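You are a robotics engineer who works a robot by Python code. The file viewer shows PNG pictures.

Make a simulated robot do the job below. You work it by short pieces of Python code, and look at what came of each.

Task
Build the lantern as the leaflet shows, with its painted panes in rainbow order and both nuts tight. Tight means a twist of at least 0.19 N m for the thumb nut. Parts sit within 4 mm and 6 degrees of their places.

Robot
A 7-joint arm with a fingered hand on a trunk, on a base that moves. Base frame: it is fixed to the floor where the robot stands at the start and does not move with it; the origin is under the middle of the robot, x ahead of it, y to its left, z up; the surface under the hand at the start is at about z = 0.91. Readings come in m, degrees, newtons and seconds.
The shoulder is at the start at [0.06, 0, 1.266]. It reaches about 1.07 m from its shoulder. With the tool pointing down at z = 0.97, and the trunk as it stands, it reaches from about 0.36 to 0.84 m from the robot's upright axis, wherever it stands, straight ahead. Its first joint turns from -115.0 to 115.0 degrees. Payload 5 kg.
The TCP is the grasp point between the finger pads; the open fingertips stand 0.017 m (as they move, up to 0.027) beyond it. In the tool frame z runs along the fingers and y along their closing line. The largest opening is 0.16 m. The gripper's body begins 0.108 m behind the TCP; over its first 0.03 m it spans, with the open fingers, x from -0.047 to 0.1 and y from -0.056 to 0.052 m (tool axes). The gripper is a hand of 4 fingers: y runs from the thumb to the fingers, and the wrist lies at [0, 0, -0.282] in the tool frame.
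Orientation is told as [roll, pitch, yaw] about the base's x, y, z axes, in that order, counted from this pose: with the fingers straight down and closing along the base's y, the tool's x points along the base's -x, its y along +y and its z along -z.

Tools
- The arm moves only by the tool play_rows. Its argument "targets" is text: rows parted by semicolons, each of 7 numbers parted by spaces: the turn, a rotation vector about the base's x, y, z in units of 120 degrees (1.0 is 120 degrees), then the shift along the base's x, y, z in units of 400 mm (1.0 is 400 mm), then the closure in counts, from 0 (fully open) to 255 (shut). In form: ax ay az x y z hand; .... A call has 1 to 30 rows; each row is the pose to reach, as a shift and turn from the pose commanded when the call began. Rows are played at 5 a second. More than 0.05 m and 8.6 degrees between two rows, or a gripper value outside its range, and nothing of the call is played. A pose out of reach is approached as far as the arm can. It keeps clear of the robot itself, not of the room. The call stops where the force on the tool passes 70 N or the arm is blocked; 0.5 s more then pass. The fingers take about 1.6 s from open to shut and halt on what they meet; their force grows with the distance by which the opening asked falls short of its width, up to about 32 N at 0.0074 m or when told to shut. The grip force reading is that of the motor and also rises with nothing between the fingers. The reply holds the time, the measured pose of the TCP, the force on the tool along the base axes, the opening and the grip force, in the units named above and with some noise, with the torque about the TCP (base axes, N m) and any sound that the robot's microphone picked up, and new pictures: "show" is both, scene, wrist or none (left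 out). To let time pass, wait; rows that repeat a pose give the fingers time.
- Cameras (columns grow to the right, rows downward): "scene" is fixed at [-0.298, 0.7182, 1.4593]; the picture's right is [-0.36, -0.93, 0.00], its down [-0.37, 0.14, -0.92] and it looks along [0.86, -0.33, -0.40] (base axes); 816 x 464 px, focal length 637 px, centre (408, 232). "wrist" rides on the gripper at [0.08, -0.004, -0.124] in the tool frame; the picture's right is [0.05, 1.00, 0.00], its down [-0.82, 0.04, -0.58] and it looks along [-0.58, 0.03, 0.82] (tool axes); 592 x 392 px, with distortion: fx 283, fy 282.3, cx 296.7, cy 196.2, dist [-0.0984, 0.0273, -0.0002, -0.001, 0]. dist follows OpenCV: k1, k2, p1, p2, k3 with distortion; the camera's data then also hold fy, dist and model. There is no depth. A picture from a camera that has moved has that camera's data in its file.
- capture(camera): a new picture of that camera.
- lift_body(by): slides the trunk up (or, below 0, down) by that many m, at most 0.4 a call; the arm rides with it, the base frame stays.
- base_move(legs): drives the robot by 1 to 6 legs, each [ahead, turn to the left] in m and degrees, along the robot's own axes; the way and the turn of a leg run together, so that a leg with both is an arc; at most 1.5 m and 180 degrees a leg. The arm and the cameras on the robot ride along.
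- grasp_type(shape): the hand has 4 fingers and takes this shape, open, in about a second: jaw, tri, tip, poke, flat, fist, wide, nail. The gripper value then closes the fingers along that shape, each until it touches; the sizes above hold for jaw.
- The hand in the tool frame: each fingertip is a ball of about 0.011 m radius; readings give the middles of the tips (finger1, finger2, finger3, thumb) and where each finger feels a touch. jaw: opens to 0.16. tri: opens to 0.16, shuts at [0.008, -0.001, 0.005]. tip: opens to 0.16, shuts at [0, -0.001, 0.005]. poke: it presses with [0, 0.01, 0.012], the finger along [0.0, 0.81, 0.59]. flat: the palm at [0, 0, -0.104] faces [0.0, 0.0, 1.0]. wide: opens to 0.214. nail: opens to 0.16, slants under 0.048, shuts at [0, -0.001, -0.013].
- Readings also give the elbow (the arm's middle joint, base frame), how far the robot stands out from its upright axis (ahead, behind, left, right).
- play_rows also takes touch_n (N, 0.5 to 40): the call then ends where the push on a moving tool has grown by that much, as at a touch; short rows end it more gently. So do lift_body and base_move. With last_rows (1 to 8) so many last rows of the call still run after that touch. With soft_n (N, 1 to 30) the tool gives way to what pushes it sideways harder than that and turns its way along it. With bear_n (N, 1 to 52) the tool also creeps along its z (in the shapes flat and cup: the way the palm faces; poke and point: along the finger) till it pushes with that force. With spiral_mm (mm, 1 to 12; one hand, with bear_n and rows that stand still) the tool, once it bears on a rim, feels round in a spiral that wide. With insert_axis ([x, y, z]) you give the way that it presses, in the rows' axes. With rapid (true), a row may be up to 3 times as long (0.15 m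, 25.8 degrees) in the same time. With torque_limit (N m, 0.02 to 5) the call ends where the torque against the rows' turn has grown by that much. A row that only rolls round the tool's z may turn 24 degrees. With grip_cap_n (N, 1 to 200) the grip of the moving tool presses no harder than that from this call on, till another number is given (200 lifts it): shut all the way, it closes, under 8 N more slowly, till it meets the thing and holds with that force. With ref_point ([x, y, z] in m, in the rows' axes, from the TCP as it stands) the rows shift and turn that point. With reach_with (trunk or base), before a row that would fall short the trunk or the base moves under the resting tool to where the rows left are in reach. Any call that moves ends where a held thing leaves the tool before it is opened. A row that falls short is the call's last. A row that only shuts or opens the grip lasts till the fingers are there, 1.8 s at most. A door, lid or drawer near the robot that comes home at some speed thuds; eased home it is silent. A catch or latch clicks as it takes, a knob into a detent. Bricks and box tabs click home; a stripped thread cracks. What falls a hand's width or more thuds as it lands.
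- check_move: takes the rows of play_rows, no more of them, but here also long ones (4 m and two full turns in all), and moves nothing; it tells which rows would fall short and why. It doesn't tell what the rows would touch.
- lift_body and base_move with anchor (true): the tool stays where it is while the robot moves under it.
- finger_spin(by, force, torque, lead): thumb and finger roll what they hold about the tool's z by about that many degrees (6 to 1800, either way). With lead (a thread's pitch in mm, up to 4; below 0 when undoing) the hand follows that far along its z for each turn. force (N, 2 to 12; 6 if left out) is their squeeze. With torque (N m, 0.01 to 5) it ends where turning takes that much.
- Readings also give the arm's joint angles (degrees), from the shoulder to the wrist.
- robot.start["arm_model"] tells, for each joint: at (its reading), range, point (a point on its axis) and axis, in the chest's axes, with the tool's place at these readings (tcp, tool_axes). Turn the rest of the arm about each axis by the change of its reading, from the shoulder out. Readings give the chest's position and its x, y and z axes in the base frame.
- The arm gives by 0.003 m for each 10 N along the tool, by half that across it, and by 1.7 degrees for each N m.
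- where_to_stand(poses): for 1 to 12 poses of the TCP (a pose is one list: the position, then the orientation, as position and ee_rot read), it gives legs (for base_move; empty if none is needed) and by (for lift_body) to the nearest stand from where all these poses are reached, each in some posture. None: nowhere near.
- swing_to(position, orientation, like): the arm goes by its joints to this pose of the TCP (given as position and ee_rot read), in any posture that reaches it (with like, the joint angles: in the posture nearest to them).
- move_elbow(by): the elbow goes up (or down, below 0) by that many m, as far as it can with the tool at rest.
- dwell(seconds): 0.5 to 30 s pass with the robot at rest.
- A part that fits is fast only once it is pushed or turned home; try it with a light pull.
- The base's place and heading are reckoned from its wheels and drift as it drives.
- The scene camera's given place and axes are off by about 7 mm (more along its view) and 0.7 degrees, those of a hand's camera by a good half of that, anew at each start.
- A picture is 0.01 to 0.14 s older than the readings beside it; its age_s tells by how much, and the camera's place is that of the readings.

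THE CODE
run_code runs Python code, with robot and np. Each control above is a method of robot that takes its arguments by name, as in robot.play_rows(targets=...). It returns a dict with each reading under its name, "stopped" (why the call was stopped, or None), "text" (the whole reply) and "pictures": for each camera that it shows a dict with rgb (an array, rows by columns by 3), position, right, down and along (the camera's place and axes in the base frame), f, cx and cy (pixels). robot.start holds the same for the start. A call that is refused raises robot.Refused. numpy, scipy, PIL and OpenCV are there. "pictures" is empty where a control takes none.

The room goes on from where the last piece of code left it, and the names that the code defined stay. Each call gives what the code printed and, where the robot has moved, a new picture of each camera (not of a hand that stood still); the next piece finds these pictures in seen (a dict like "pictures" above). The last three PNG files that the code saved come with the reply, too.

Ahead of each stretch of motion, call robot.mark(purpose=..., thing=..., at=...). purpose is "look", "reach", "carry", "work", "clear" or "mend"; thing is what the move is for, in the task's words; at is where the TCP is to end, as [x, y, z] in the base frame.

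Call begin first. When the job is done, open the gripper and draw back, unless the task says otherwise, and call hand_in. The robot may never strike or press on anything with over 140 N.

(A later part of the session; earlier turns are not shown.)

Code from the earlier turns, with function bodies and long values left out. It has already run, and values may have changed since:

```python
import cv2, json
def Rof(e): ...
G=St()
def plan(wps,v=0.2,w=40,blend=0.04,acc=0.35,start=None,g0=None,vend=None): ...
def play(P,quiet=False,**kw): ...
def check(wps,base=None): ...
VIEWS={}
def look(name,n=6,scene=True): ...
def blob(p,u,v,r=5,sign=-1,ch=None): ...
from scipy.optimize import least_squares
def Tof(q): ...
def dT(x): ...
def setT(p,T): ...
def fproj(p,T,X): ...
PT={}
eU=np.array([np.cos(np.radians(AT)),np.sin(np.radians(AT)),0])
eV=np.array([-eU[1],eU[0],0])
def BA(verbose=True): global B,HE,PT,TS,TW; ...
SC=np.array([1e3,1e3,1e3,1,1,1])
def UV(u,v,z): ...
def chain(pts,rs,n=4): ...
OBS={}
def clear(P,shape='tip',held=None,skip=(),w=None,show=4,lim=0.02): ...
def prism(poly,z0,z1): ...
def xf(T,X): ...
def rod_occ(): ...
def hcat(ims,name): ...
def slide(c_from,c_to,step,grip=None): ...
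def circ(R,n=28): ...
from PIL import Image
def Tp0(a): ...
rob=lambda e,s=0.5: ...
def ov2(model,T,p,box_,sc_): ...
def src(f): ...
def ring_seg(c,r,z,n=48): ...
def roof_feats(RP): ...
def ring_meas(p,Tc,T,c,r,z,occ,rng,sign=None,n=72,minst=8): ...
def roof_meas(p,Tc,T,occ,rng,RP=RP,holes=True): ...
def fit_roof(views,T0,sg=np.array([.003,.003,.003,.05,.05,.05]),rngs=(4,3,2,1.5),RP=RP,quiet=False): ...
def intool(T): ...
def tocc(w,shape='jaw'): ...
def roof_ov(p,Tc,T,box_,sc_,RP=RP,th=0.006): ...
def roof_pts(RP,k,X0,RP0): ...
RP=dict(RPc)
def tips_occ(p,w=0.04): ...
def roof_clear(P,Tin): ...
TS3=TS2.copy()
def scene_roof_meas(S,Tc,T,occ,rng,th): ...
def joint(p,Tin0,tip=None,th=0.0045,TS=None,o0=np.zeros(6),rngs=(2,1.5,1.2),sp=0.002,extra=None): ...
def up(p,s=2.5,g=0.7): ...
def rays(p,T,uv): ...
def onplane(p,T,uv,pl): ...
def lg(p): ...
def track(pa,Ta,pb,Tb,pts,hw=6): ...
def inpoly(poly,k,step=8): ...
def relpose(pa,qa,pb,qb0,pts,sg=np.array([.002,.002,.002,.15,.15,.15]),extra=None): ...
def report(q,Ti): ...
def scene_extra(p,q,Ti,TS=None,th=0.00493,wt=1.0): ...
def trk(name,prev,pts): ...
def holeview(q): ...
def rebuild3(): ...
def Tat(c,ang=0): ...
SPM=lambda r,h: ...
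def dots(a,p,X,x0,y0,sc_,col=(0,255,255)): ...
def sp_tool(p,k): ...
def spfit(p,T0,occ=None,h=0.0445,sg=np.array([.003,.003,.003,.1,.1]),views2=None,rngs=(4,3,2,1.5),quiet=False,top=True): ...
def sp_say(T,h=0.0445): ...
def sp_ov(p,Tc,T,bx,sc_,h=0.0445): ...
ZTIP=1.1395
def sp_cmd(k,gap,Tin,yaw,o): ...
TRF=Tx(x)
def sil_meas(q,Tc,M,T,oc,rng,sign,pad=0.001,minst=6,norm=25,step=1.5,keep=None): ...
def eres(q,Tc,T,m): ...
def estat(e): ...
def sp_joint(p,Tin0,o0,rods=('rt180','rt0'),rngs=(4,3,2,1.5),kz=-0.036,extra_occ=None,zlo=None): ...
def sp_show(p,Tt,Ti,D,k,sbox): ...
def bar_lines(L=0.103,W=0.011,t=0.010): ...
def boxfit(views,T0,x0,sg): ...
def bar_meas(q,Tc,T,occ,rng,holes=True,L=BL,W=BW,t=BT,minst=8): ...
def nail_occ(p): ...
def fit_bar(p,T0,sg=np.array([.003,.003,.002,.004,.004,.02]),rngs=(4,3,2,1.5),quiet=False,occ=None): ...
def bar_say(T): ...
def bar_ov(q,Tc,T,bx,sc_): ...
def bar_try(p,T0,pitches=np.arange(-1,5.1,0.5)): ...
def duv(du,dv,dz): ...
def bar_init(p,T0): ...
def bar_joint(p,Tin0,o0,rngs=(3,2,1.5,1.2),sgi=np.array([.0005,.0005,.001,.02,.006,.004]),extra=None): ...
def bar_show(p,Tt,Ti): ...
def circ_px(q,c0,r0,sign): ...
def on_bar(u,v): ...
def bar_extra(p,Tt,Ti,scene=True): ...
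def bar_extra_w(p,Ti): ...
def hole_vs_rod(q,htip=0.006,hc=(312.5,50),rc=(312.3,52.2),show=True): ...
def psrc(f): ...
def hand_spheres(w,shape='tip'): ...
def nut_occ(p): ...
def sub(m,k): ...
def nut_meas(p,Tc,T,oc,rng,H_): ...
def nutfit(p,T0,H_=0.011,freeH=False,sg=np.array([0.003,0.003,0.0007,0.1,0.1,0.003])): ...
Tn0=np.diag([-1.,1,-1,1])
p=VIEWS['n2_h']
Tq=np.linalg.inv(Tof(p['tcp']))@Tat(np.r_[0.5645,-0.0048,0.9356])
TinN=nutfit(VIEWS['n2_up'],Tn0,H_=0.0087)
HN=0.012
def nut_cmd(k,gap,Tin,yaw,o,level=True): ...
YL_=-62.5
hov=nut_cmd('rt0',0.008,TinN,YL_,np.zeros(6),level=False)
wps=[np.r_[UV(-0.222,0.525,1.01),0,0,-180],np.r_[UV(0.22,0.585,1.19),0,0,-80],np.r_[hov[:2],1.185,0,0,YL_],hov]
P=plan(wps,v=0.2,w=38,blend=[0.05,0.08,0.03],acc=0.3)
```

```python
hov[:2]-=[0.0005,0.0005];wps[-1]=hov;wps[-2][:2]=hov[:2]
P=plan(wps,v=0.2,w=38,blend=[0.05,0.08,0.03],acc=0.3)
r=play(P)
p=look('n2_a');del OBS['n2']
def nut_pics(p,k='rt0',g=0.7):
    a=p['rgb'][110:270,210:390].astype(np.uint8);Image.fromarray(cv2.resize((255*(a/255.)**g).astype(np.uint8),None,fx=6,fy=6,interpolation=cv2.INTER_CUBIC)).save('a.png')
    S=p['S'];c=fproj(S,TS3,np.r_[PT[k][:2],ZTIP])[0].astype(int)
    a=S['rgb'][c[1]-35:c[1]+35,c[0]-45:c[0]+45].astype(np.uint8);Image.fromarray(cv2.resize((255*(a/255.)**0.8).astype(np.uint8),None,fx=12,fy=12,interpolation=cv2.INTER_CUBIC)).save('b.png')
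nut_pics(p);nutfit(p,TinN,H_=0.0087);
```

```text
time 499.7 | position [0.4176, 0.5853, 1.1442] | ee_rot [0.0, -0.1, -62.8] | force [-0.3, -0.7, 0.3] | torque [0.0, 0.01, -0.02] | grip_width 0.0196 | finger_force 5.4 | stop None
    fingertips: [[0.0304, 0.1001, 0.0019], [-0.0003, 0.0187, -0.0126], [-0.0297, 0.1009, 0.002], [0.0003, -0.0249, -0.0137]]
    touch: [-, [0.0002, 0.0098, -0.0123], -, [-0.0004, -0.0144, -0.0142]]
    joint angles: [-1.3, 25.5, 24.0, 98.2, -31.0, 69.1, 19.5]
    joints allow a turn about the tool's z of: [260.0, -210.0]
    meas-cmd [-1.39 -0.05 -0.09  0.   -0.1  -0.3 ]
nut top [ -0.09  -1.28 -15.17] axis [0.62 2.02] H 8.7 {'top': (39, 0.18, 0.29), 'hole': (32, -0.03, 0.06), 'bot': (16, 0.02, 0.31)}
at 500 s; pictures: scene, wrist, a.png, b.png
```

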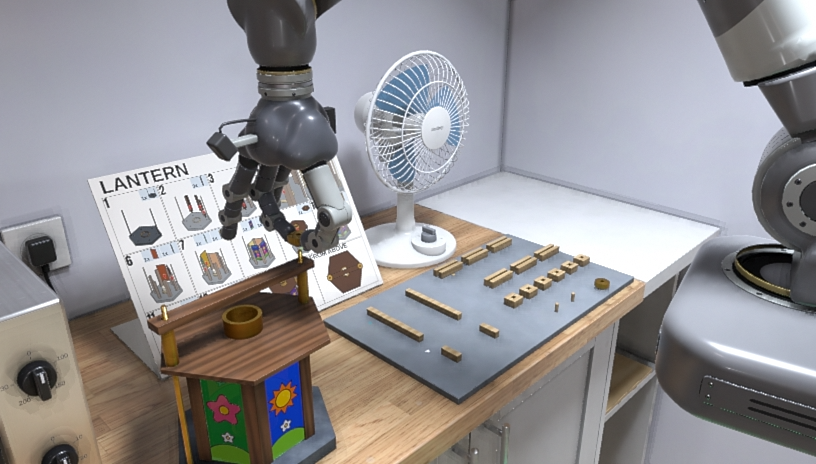

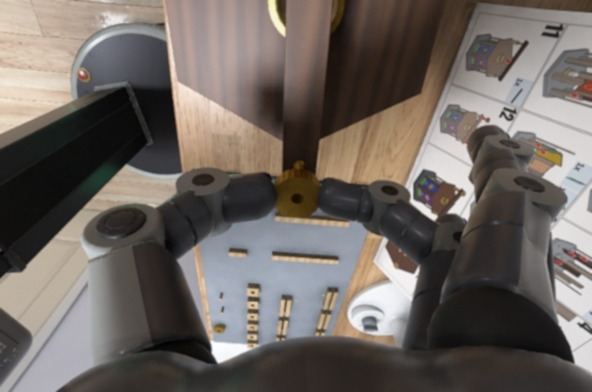

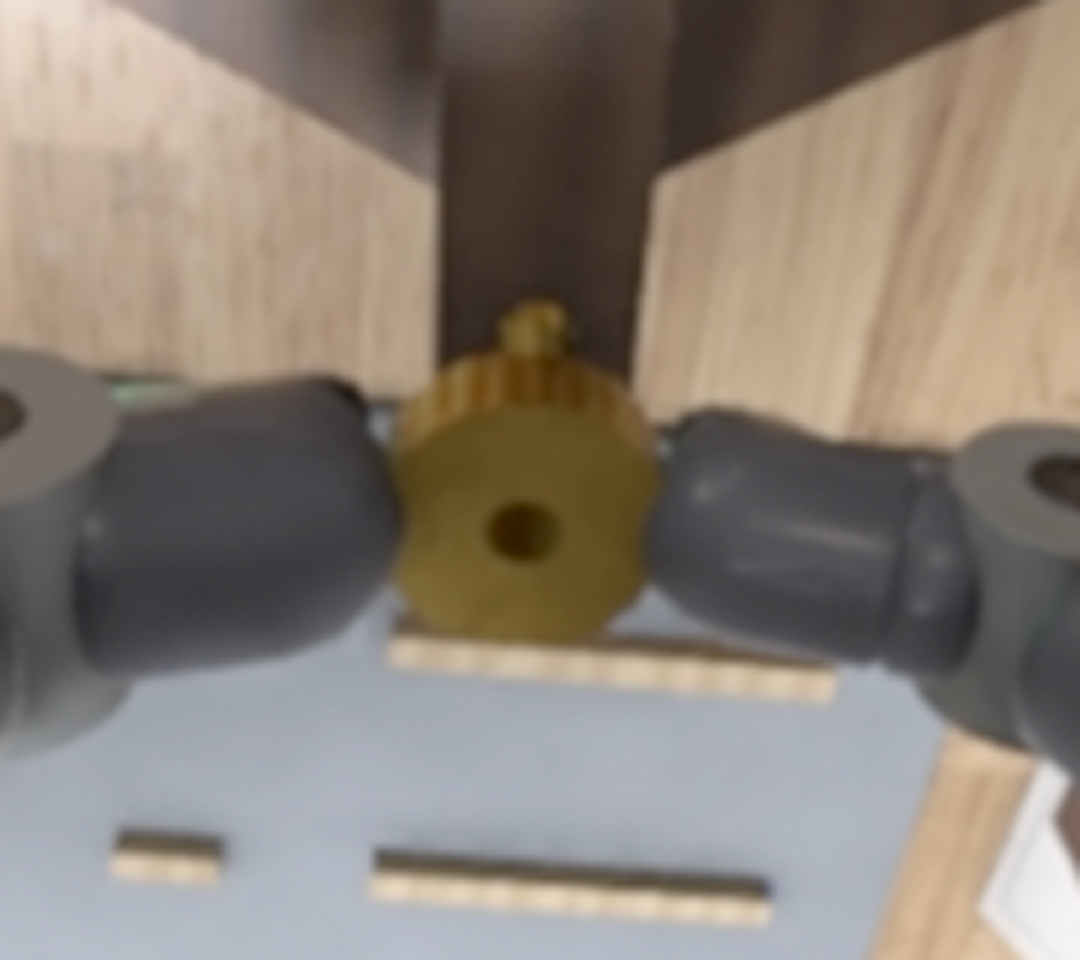

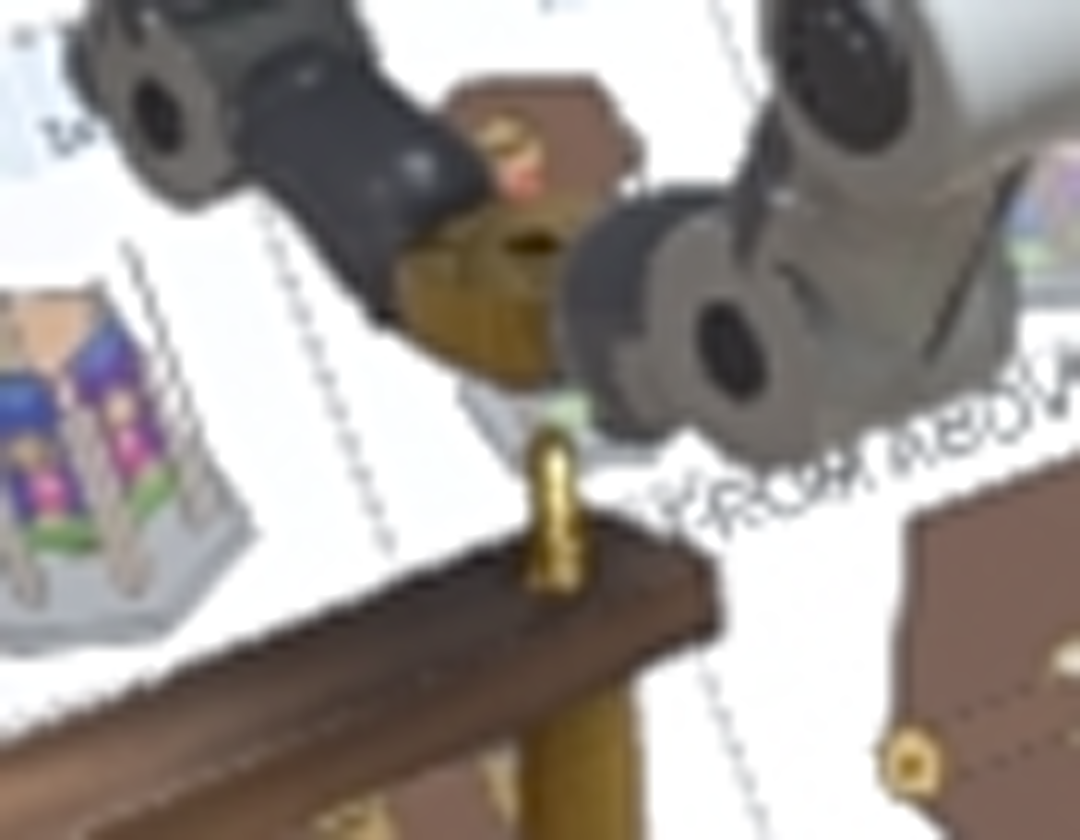

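```python
ZBT=1.1233
NM=SPM(13.0,8.9)
def bar_occ():
    a,b=PT['rt0'][:2],PT['rt180'][:2];e=(b-a)/np.linalg.norm(b-a);c=(a+b)/2
    return np.array([np.r_[c+e*s,1.119,0.0125] for s in np.arange(-0.097,0.0971,0.005)])
def nut_joint(p,Tin0,o0,k,rngs=(3,2,1.5),sgN=0.0005,scene_bot=True):
    q0=p['tcp']+o0;x=np.zeros(14);sg=np.r_[[0.002]*3,[0.12]*3,[sgN*2]*2,sgN,0.02,0.02,0.0004,0.0004,0.002]
    oct_=nail_occ(p);S=p['S']
    F=lambda x:(Tof(q0+x[:6]),Tin0@dT(np.r_[x[6:11],0]),TRF@dT([x[11],x[12],0,0,0,x[13]]))
    for rng in rngs:
        Tt,Ti,Tr=F(x);Tc=Tt@HE;D=[]
        nutw=np.c_[xf(Tt@Ti,np.array([[0.009*np.cos(a),0.009*np.sin(a),-0.0045] for a in np.linspace(0,2*np.pi,16,endpoint=False)]+[[0,0,-0.004]])),np.full(17,0.0058)]
        hw=np.c_[xf(Tt,oct_[:,:3]),oct_[:,3]+0.002];ocw=np.vstack([hw,nutw])
        for n,m in nut_meas(p,HE,Ti,None,min(rng,2),0.0087).items():
            if n!='bot': D.append(('n_'+n,'hand',m))
        if scene_bot: D.append(('n_s','scene',sil_meas(S,TS3,NM,Tt@Ti,hw-[0,0,0,0.003],rng,[0,0,1.],step=1,keep=lambda s_:s_[:,2]<-0.008)))
        D.append(('rod','world',sil_meas(p,Tc,[prism(np.array(circ(3.0,16))+PT[k][:2]*1e3,ZBT*1e3,ZTIP*1e3-2)],np.eye(4),ocw,rng,[-0.7,-0.6,0.2],pad=0.0,step=1)))
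        for n,m in roof_meas(p,Tc,Tr,np.vstack([ocw,rod_occ(),bar_occ()]),rng,RP,holes=False).items(): D.append((n,'roof',m))
        D=[d for d in D if d[2] is not None]
        u0=fproj(S,TS3,(Tt@Ti)[:3,3])[0];hs=np.array(blob(S,*u0,2))
        def res(x,det=False):
            Tt,Ti,Tr=F(x);E=[]
            for n,f,m in D:
                E.append(eres(p,HE,Ti,m) if f=='hand' else eres(S,TS3,Tt@Ti,m) if f=='scene' else eres(p,Tt@HE,np.eye(4) if f=='world' else Tr,m))
            eh=fproj(S,TS3,(Tt@Ti)[:3,3])[0]-hs
            if det: return {**{d[0]:estat(e) for d,e in zip(D,E)},'hs':eh.round(2)}
            return np.concatenate([x/sg,rob(eh)/0.25]+[rob(e)*d[2][3]/(1.2 if d[1]=='roof' else 0.7) for d,e in zip(D,E)])
        x=least_squares(res,x,x_scale=sg).x
    Tt,Ti,Tr=F(x);print('true-tcp',((o0+x[:6])*SC).round(2),'roof',(x[11:]*1e3).round(2),res(x,True))
    print(' nut in tool',(Ti[:3,3]*1e3).round(2),np.degrees(Ti[:2,2]).round(2))
    p['true']=q0+x[:6];p['Tn']=Ti;G.true=p['true'];G.o=G.true-G.cmd;Tw=Tt@Ti;b=xf(Tw,np.array([[0,0,-0.009]]))[0];d=b-np.r_[PT[k][:2],ZTIP]
    print(' bottom-tip xyz',(d*1e3).round(2),'left,away',np.round([-d@eU*1e3,d@eV*1e3],2),'tilt',np.degrees(Tw[:2,2]).round(2),'top z',Tw[2,3].round(4))
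    return Tt,Ti,D
def nut_show(p,Tt,Ti,k):
    a=p['rgb'][130:240,240:360].astype(np.uint8);a=cv2.resize((255*(a/255.)**0.7).astype(np.uint8),None,fx=8,fy=8,interpolation=cv2.INTER_CUBIC)
    an=np.linspace(0,2*np.pi,36,endpoint=False);ring=lambda r,z,c=(0,0):np.c_[c[0]+r*np.cos(an),c[1]+r*np.sin(an),np.full(36,z)]
    X=np.vstack([xf(Tt@Ti,np.vstack([ring(0.013,0),ring(0.013,-0.0088),ring(0.003,0)[::3]])),ring(0.003,ZBT,PT[k])[::3],ring(0.002,ZTIP,PT[k])[::4]])
    dots(a,setT(p,Tt@HE),X,240,130,8)
    S=p['S'];c=fproj(S,TS3,np.r_[PT[k][:2],ZTIP])[0].astype(int);x0,y0=c[0]-22,c[1]-28
    b=cv2.resize((255*(S['rgb'][y0:y0+48,x0:x0+44]/255.)**0.8).astype(np.uint8),None,fx=18,fy=18,interpolation=cv2.INTER_CUBIC)
    dots(b,setT(S,TS3),X,x0,y0,18);hcat([a,b],'c.png')
Tt,Ti,D=nut_joint(p,TinN,np.zeros(6),'rt0');nut_show(p,Tt,Ti,'rt0')
```

```text
true-tcp [ 0.54  0.52  1.21  0.03 -0.02 -0.02] roof [-0.22 -0.01  0.27] {'n_top': (37, 0.08, 0.24), 'n_hole': (32, -0.04, 0.05), 'n_s': (12, -0.87, 0.87), 'rod': (16, -0.09, 0.14), 'e0': (41, -0.12, 0.12), 'e1': (38, -0.04, 0.16), 'e4': (32, -0.16, 0.16), 'e5': (45, 0.04, 0.09), 'ro': (16, -0.04, 0.08), 'ri': (3, 0.2, 0.2), 'hs': array([ 0.22, -0.14])}
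 nut in tool [ -0.23  -1.26 -14.93] [0.35 0.76]
 bottom-tip xyz [-1.18 -0.11 11.84] left,away [ 0.38 -1.12] tilt [0.43 0.75] top z 1.1603
at 500 s; pictures: c.png
```

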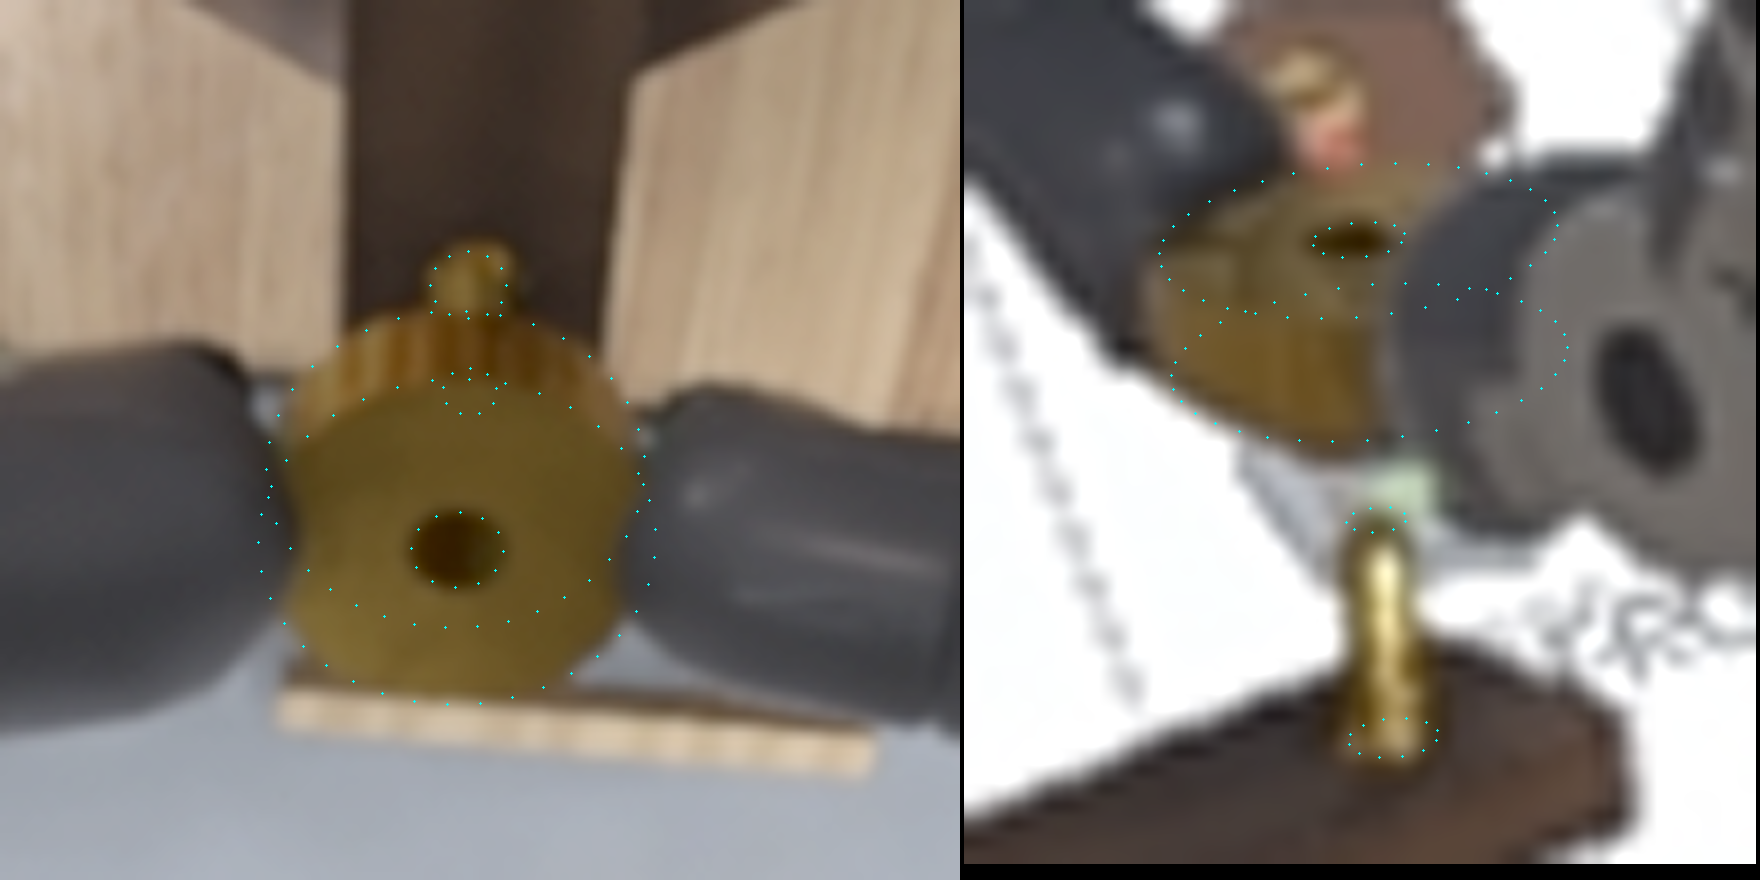

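```python
NM=SPM(13.0,10.0);HN=0.010
Tt,Ti,D=nut_joint(p,TinN,np.zeros(6),'rt0')
q=nut_cmd('rt0',0.0035,Ti,YL_,G.o,level=False);q[3:]=G.cmd[3:];print(q,((q-G.cmd)*SC).round(2))
r=play(slide(G.cmd,q,0.004))
p=look('n2_b');nut_pics(p)
Tt,Ti,D=nut_joint(p,TinN,VIEWS['n2_a']['true']-VIEWS['n2_a']['tcp'],'rt0');nut_show(p,Tt,Ti,'rt0')
```

```text
true-tcp [ 0.57  0.42  1.27  0.03 -0.01 -0.02] roof [-0.11 -0.02  0.24] {'n_top': (37, 0.06, 0.23), 'n_hole': (32, -0.06, 0.06), 'n_s': (12, -0.22, 0.53), 'rod': (16, -0.17, 0.19), 'e0': (41, -0.11, 0.11), 'e1': (38, -0.0, 0.15), 'e4': (33, -0.12, 0.17), 'e5': (45, 0.06, 0.09), 'ro': (16, -0.05, 0.09), 'ri': (3, 0.2, 0.2), 'hs': array([ 0.26, -0.27])}
 nut in tool [ -0.18  -1.27 -15.03] [0.16 0.75]
 bottom-tip xyz [-1.19 -0.15 11.99] left,away [ 0.36 -1.15] tilt [0.52 0.57] top z 1.1605
[  0.42018149   0.58552151   1.13679333   0.           0.
 -62.5       ] [ 1.19  0.17 -7.49  0.    0.    0.  ]
time 500.5 | position [0.42, 0.587, 1.1375] | ee_rot [0.1, 0.0, -62.8] | force [-0.2, 0.5, -0.2] | torque [0.04, 0.0, 0.01] | grip_width 0.0196 | finger_force 5.1 | stop None
    fingertips: [[0.0304, 0.1001, 0.0019], [-0.0003, 0.0187, -0.0126], [-0.0297, 0.1009, 0.002], [0.0003, -0.0249, -0.0137]]
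    touch: [-, [0.0004, 0.0098, -0.0119], -, [-0.0007, -0.0149, -0.0138]]
    joint angles: [-1.3, 26.2, 23.8, 98.3, -31.0, 68.2, 19.9]
    joints allow a turn about the tool's z of: [260.0, -210.0]
    meas-cmd [-0.18  1.48  0.71  0.1   0.   -0.3 ]
true-tcp [ 1.   -0.21  0.72  0.06 -0.03  0.02] roof [ 0.05  0.13 -0.28] {'n_top': (33, 0.1, 0.14), 'n_hole': (32, -0.08, 0.08), 'n_s': (11, 0.48, 0.61), 'rod': (6, -0.34, 0.34), 'e0': (43, -0.0, 0.05), 'e1': (35, 0.03, 0.11), 'e4': (32, 0.81, 1.18), 'e5': (46, 0.03, 0.08), 'ro': (14, -0.35, 0.35), 'ri': (3, 0.13, 0.38), 'hs': array([ 0.23, -0.14])}
 nut in tool [  0.03  -1.27 -15.27] [-0.58  0.73]
 bottom-tip xyz [1.49 1.2  4.99] left,away [0.48 1.85] tilt [ 0.76 -0.22] top z 1.1535
at 500 s; pictures: scene, wrist, a.png, b.png, c.png
```

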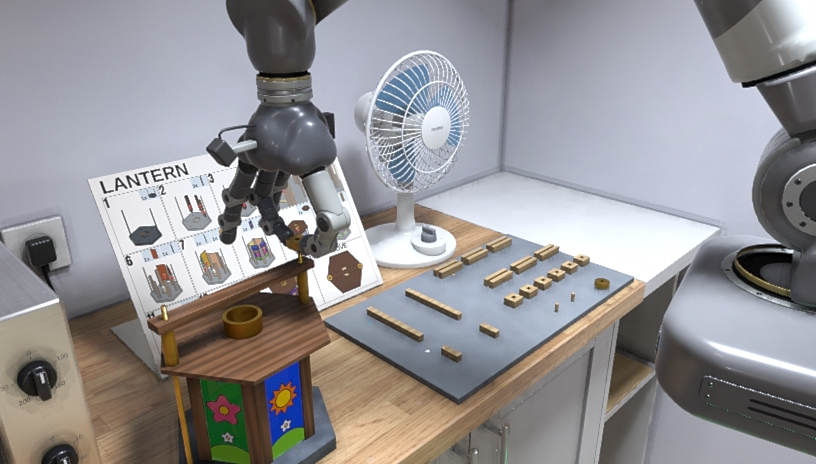

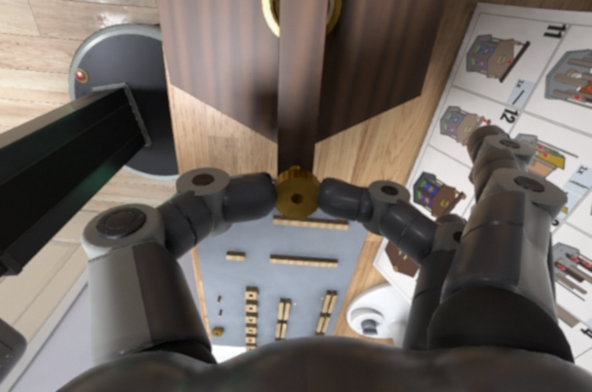

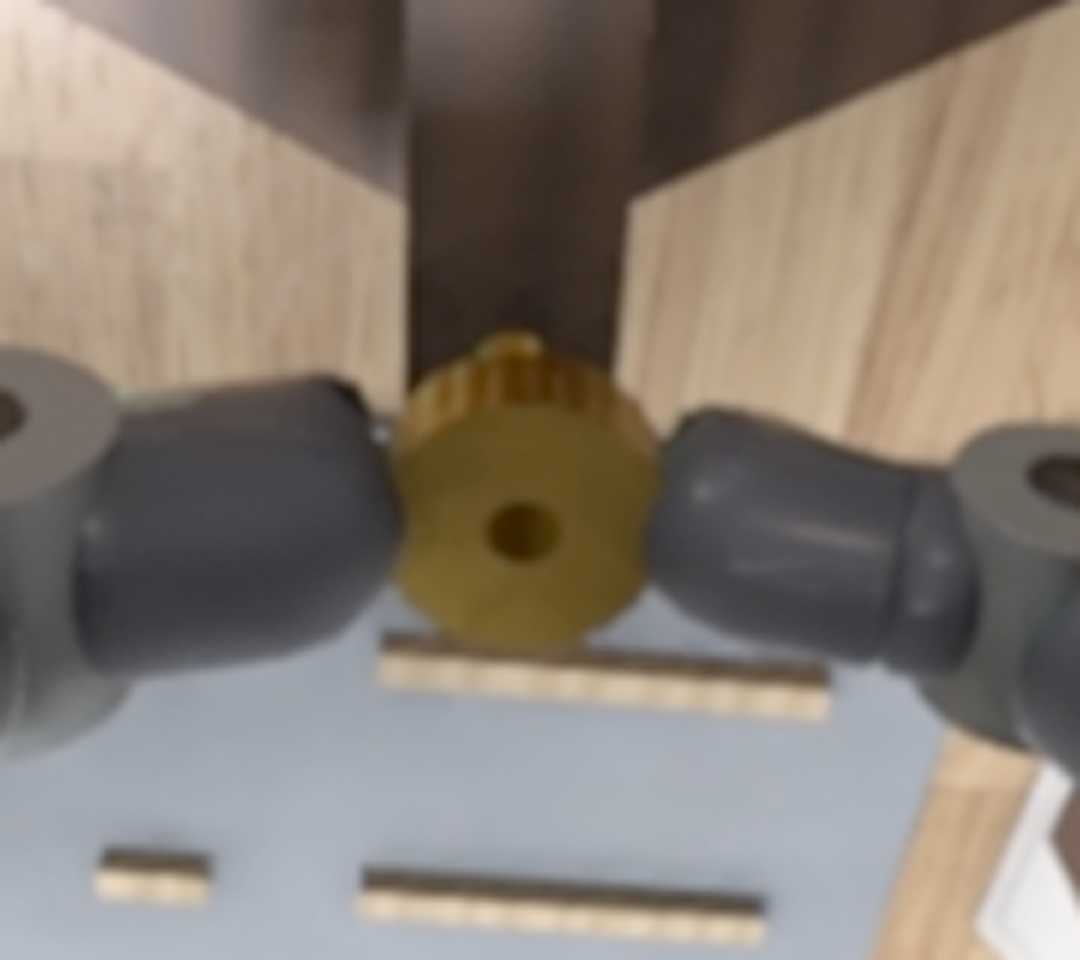

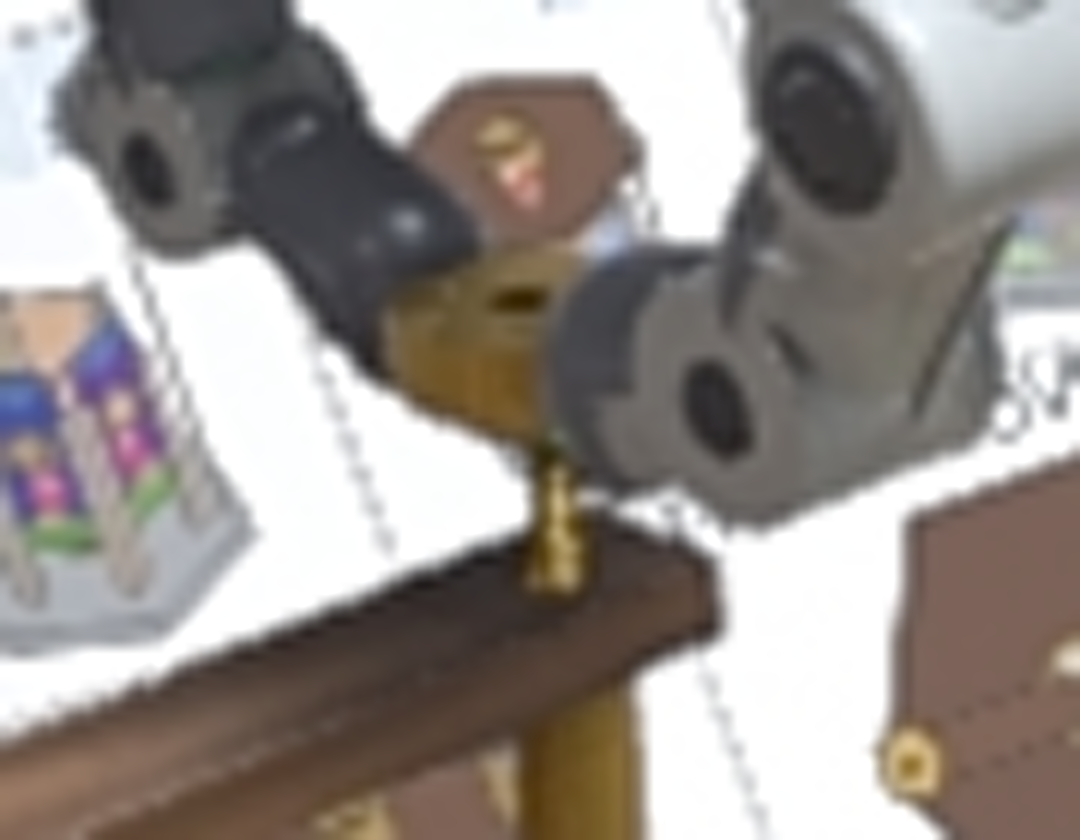

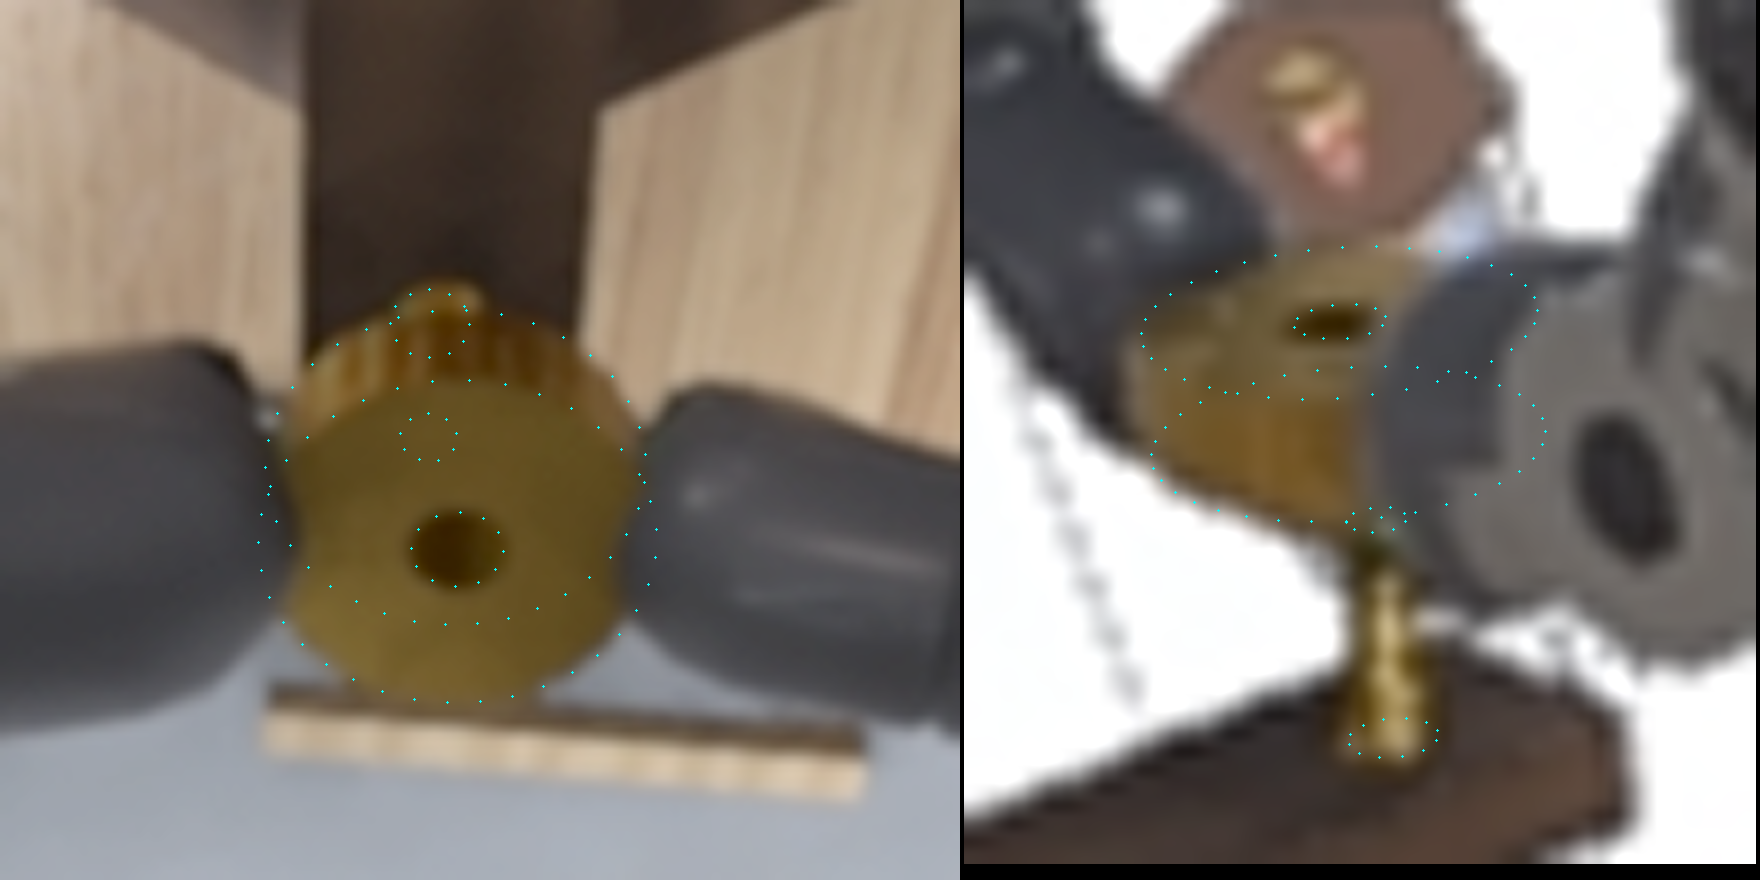

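```python
q=G.cmd.copy();q[:3]+=-eV*0.0011+eU*0.0003+[0,0,-0.002]
r=play([q])
p=look('n2_c');nut_pics(p)
Tt,Ti,D=nut_joint(p,TinN,VIEWS['n2_b']['true']-VIEWS['n2_b']['tcp'],'rt0');nut_show(p,Tt,Ti,'rt0')
```

```text
time 501.2 | position [0.4177, 0.5853, 1.1347] | ee_rot [0.1, 0.0, -62.9] | force [0.6, -0.3, -0.9] | torque [-0.02, 0.02, -0.02] | grip_width 0.0196 | finger_force 4.8 | stop None
    fingertips: [[0.0304, 0.1001, 0.0019], [-0.0003, 0.0187, -0.0126], [-0.0297, 0.1009, 0.002], [0.0003, -0.0249, -0.0137]]
    touch: [-, [-0.0001, 0.01, -0.0121], -, [0.0, -0.0141, -0.0132]]
    joint angles: [-1.3, 26.2, 23.7, 98.8, -30.8, 67.6, 20.2]
    joints allow a turn about the tool's z of: [260.0, -210.0]
    meas-cmd [-1.6   0.51 -0.09  0.1   0.   -0.4 ]
true-tcp [ 1.72  0.69  0.63  0.06 -0.07  0.07] roof [-0.3   0.17 -0.48] {'n_top': (39, 0.09, 0.17), 'n_hole': (32, -0.16, 0.16), 'n_s': (9, 0.41, 0.41), 'e0': (43, -0.02, 0.04), 'e1': (39, -0.02, 0.08), 'e4': (30, 1.12, 1.24), 'e5': (47, -0.05, 0.08), 'ro': (14, -0.15, 0.2), 'ri': (2, 0.4, 0.4), 'hs': array([ 0.31, -0.2 ])}
 nut in tool [  0.11  -1.25 -15.36] [-0.58  0.75]
 bottom-tip xyz [-0.12  0.48  2.19] left,away [0.48 0.09] tilt [ 0.76 -0.18] top z 1.1507
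at 501 s; pictures: scene, wrist, a.png, b.png, c.png
```

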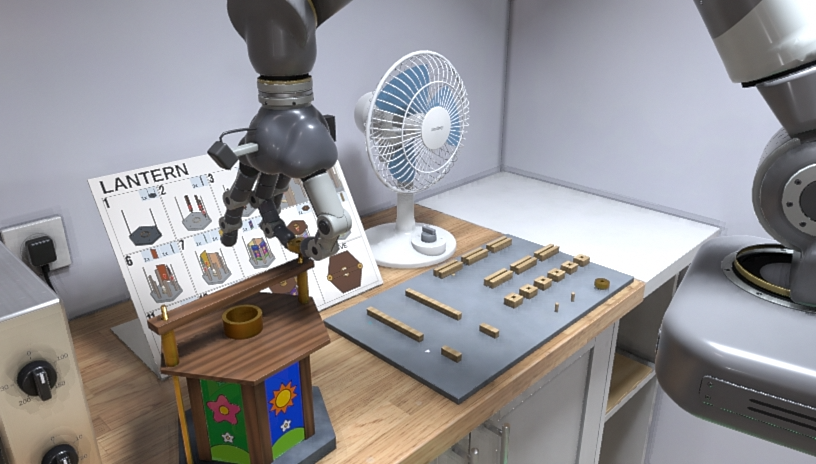

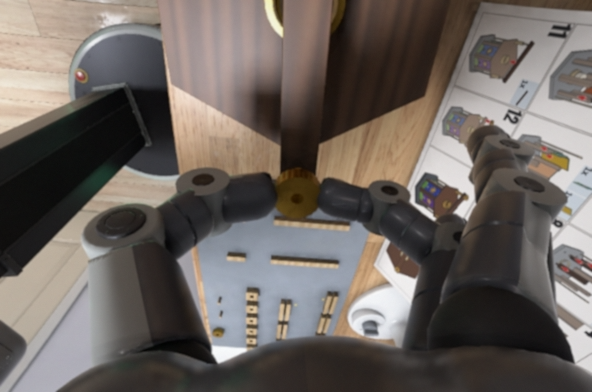

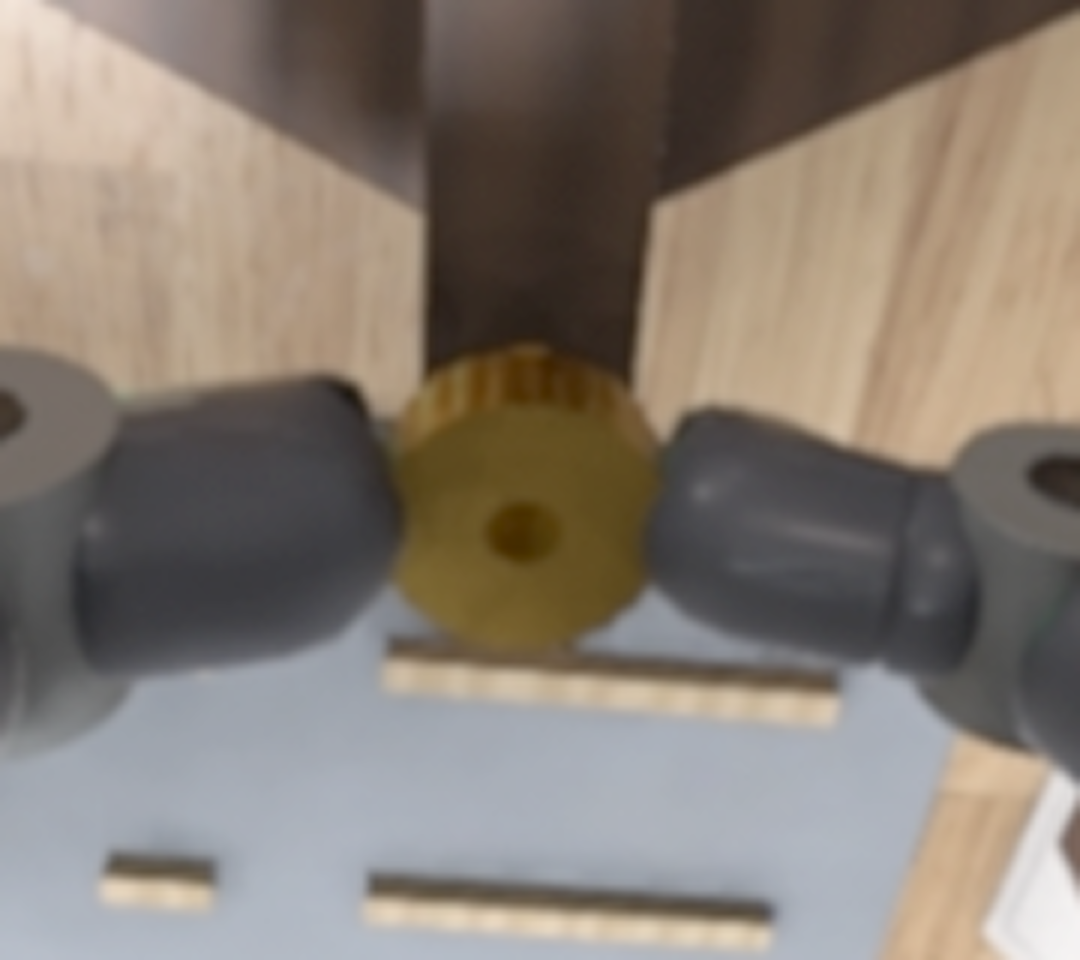

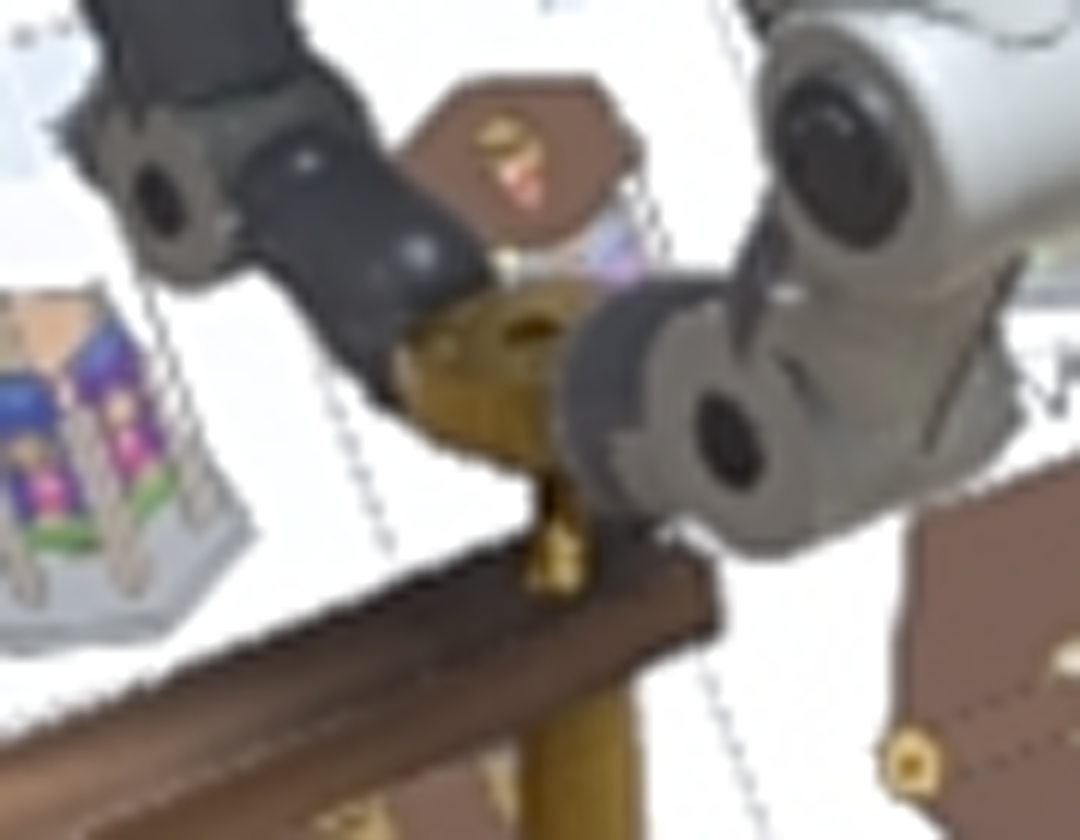

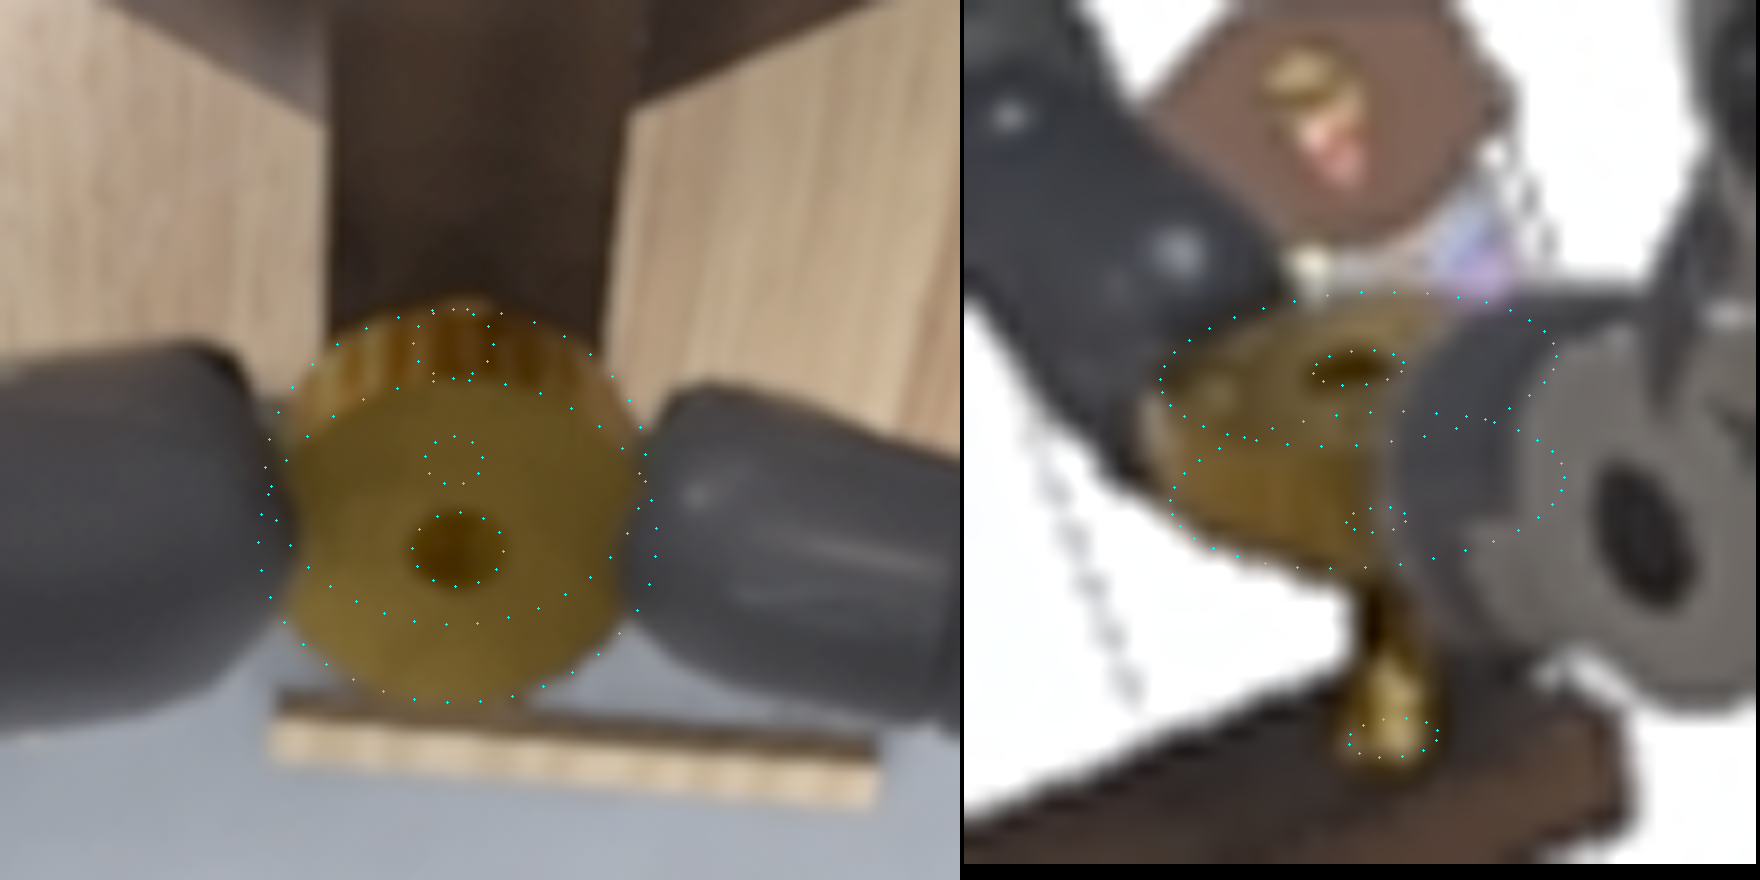

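```python
q=G.cmd.copy();q[2]-=0.006
r=play(slide(G.cmd,q,0.001),touch_n=2.0)
p=look('n2_d');nut_pics(p)
Tt,Ti,D=nut_joint(p,TinN,VIEWS['n2_b']['true']-VIEWS['n2_b']['tcp'],'rt0',sgN=0.001);nut_show(p,Tt,Ti,'rt0')
```

```text
time 502.9 | position [0.4197, 0.5852, 1.1268] | ee_rot [0.1, 0.0, -62.8] | force [-0.1, -0.7, -0.4] | torque [0.01, 0.01, -0.01] | grip_width 0.0193 | finger_force 5.2 | stop None
    fingertips: [[0.0304, 0.1001, 0.0019], [-0.0003, 0.0187, -0.0126], [-0.0297, 0.1009, 0.002], [0.0003, -0.0249, -0.0137]]
    touch: [-, [0.0005, 0.0098, -0.0121], -, [0.0002, -0.0137, -0.0141]]
    joint angles: [-1.5, 26.8, 23.6, 99.0, -30.8, 66.6, 20.8]
    joints allow a turn about the tool's z of: [260.0, -210.0]
    meas-cmd [ 0.4   0.41 -1.99  0.1   0.   -0.3 ]
true-tcp [-0.08  1.09  1.55  0.07 -0.04  0.02] roof [-0.1   0.07  0.19] {'n_top': (39, -0.05, 0.2), 'n_hole': (32, -0.15, 0.15), 'n_s': (7, 0.57, 0.57), 'e0': (45, -0.08, 0.08), 'e1': (41, 0.01, 0.09), 'e4': (35, -0.16, 0.46), 'e5': (48, 0.03, 0.09), 'ro': (14, -0.09, 0.09), 'ri': (2, 0.11, 0.11), 'hs': array([ 0.19, -0.4 ])}
 nut in tool [  0.13  -1.33 -15.54] [0.42 0.74]
 bottom-tip xyz [ 0.09  0.61 -4.61] left,away [0.52 0.33] tilt [0.3  0.67] top z 1.1439
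at 503 s; pictures: scene, wrist, a.png, b.png, c.png
```

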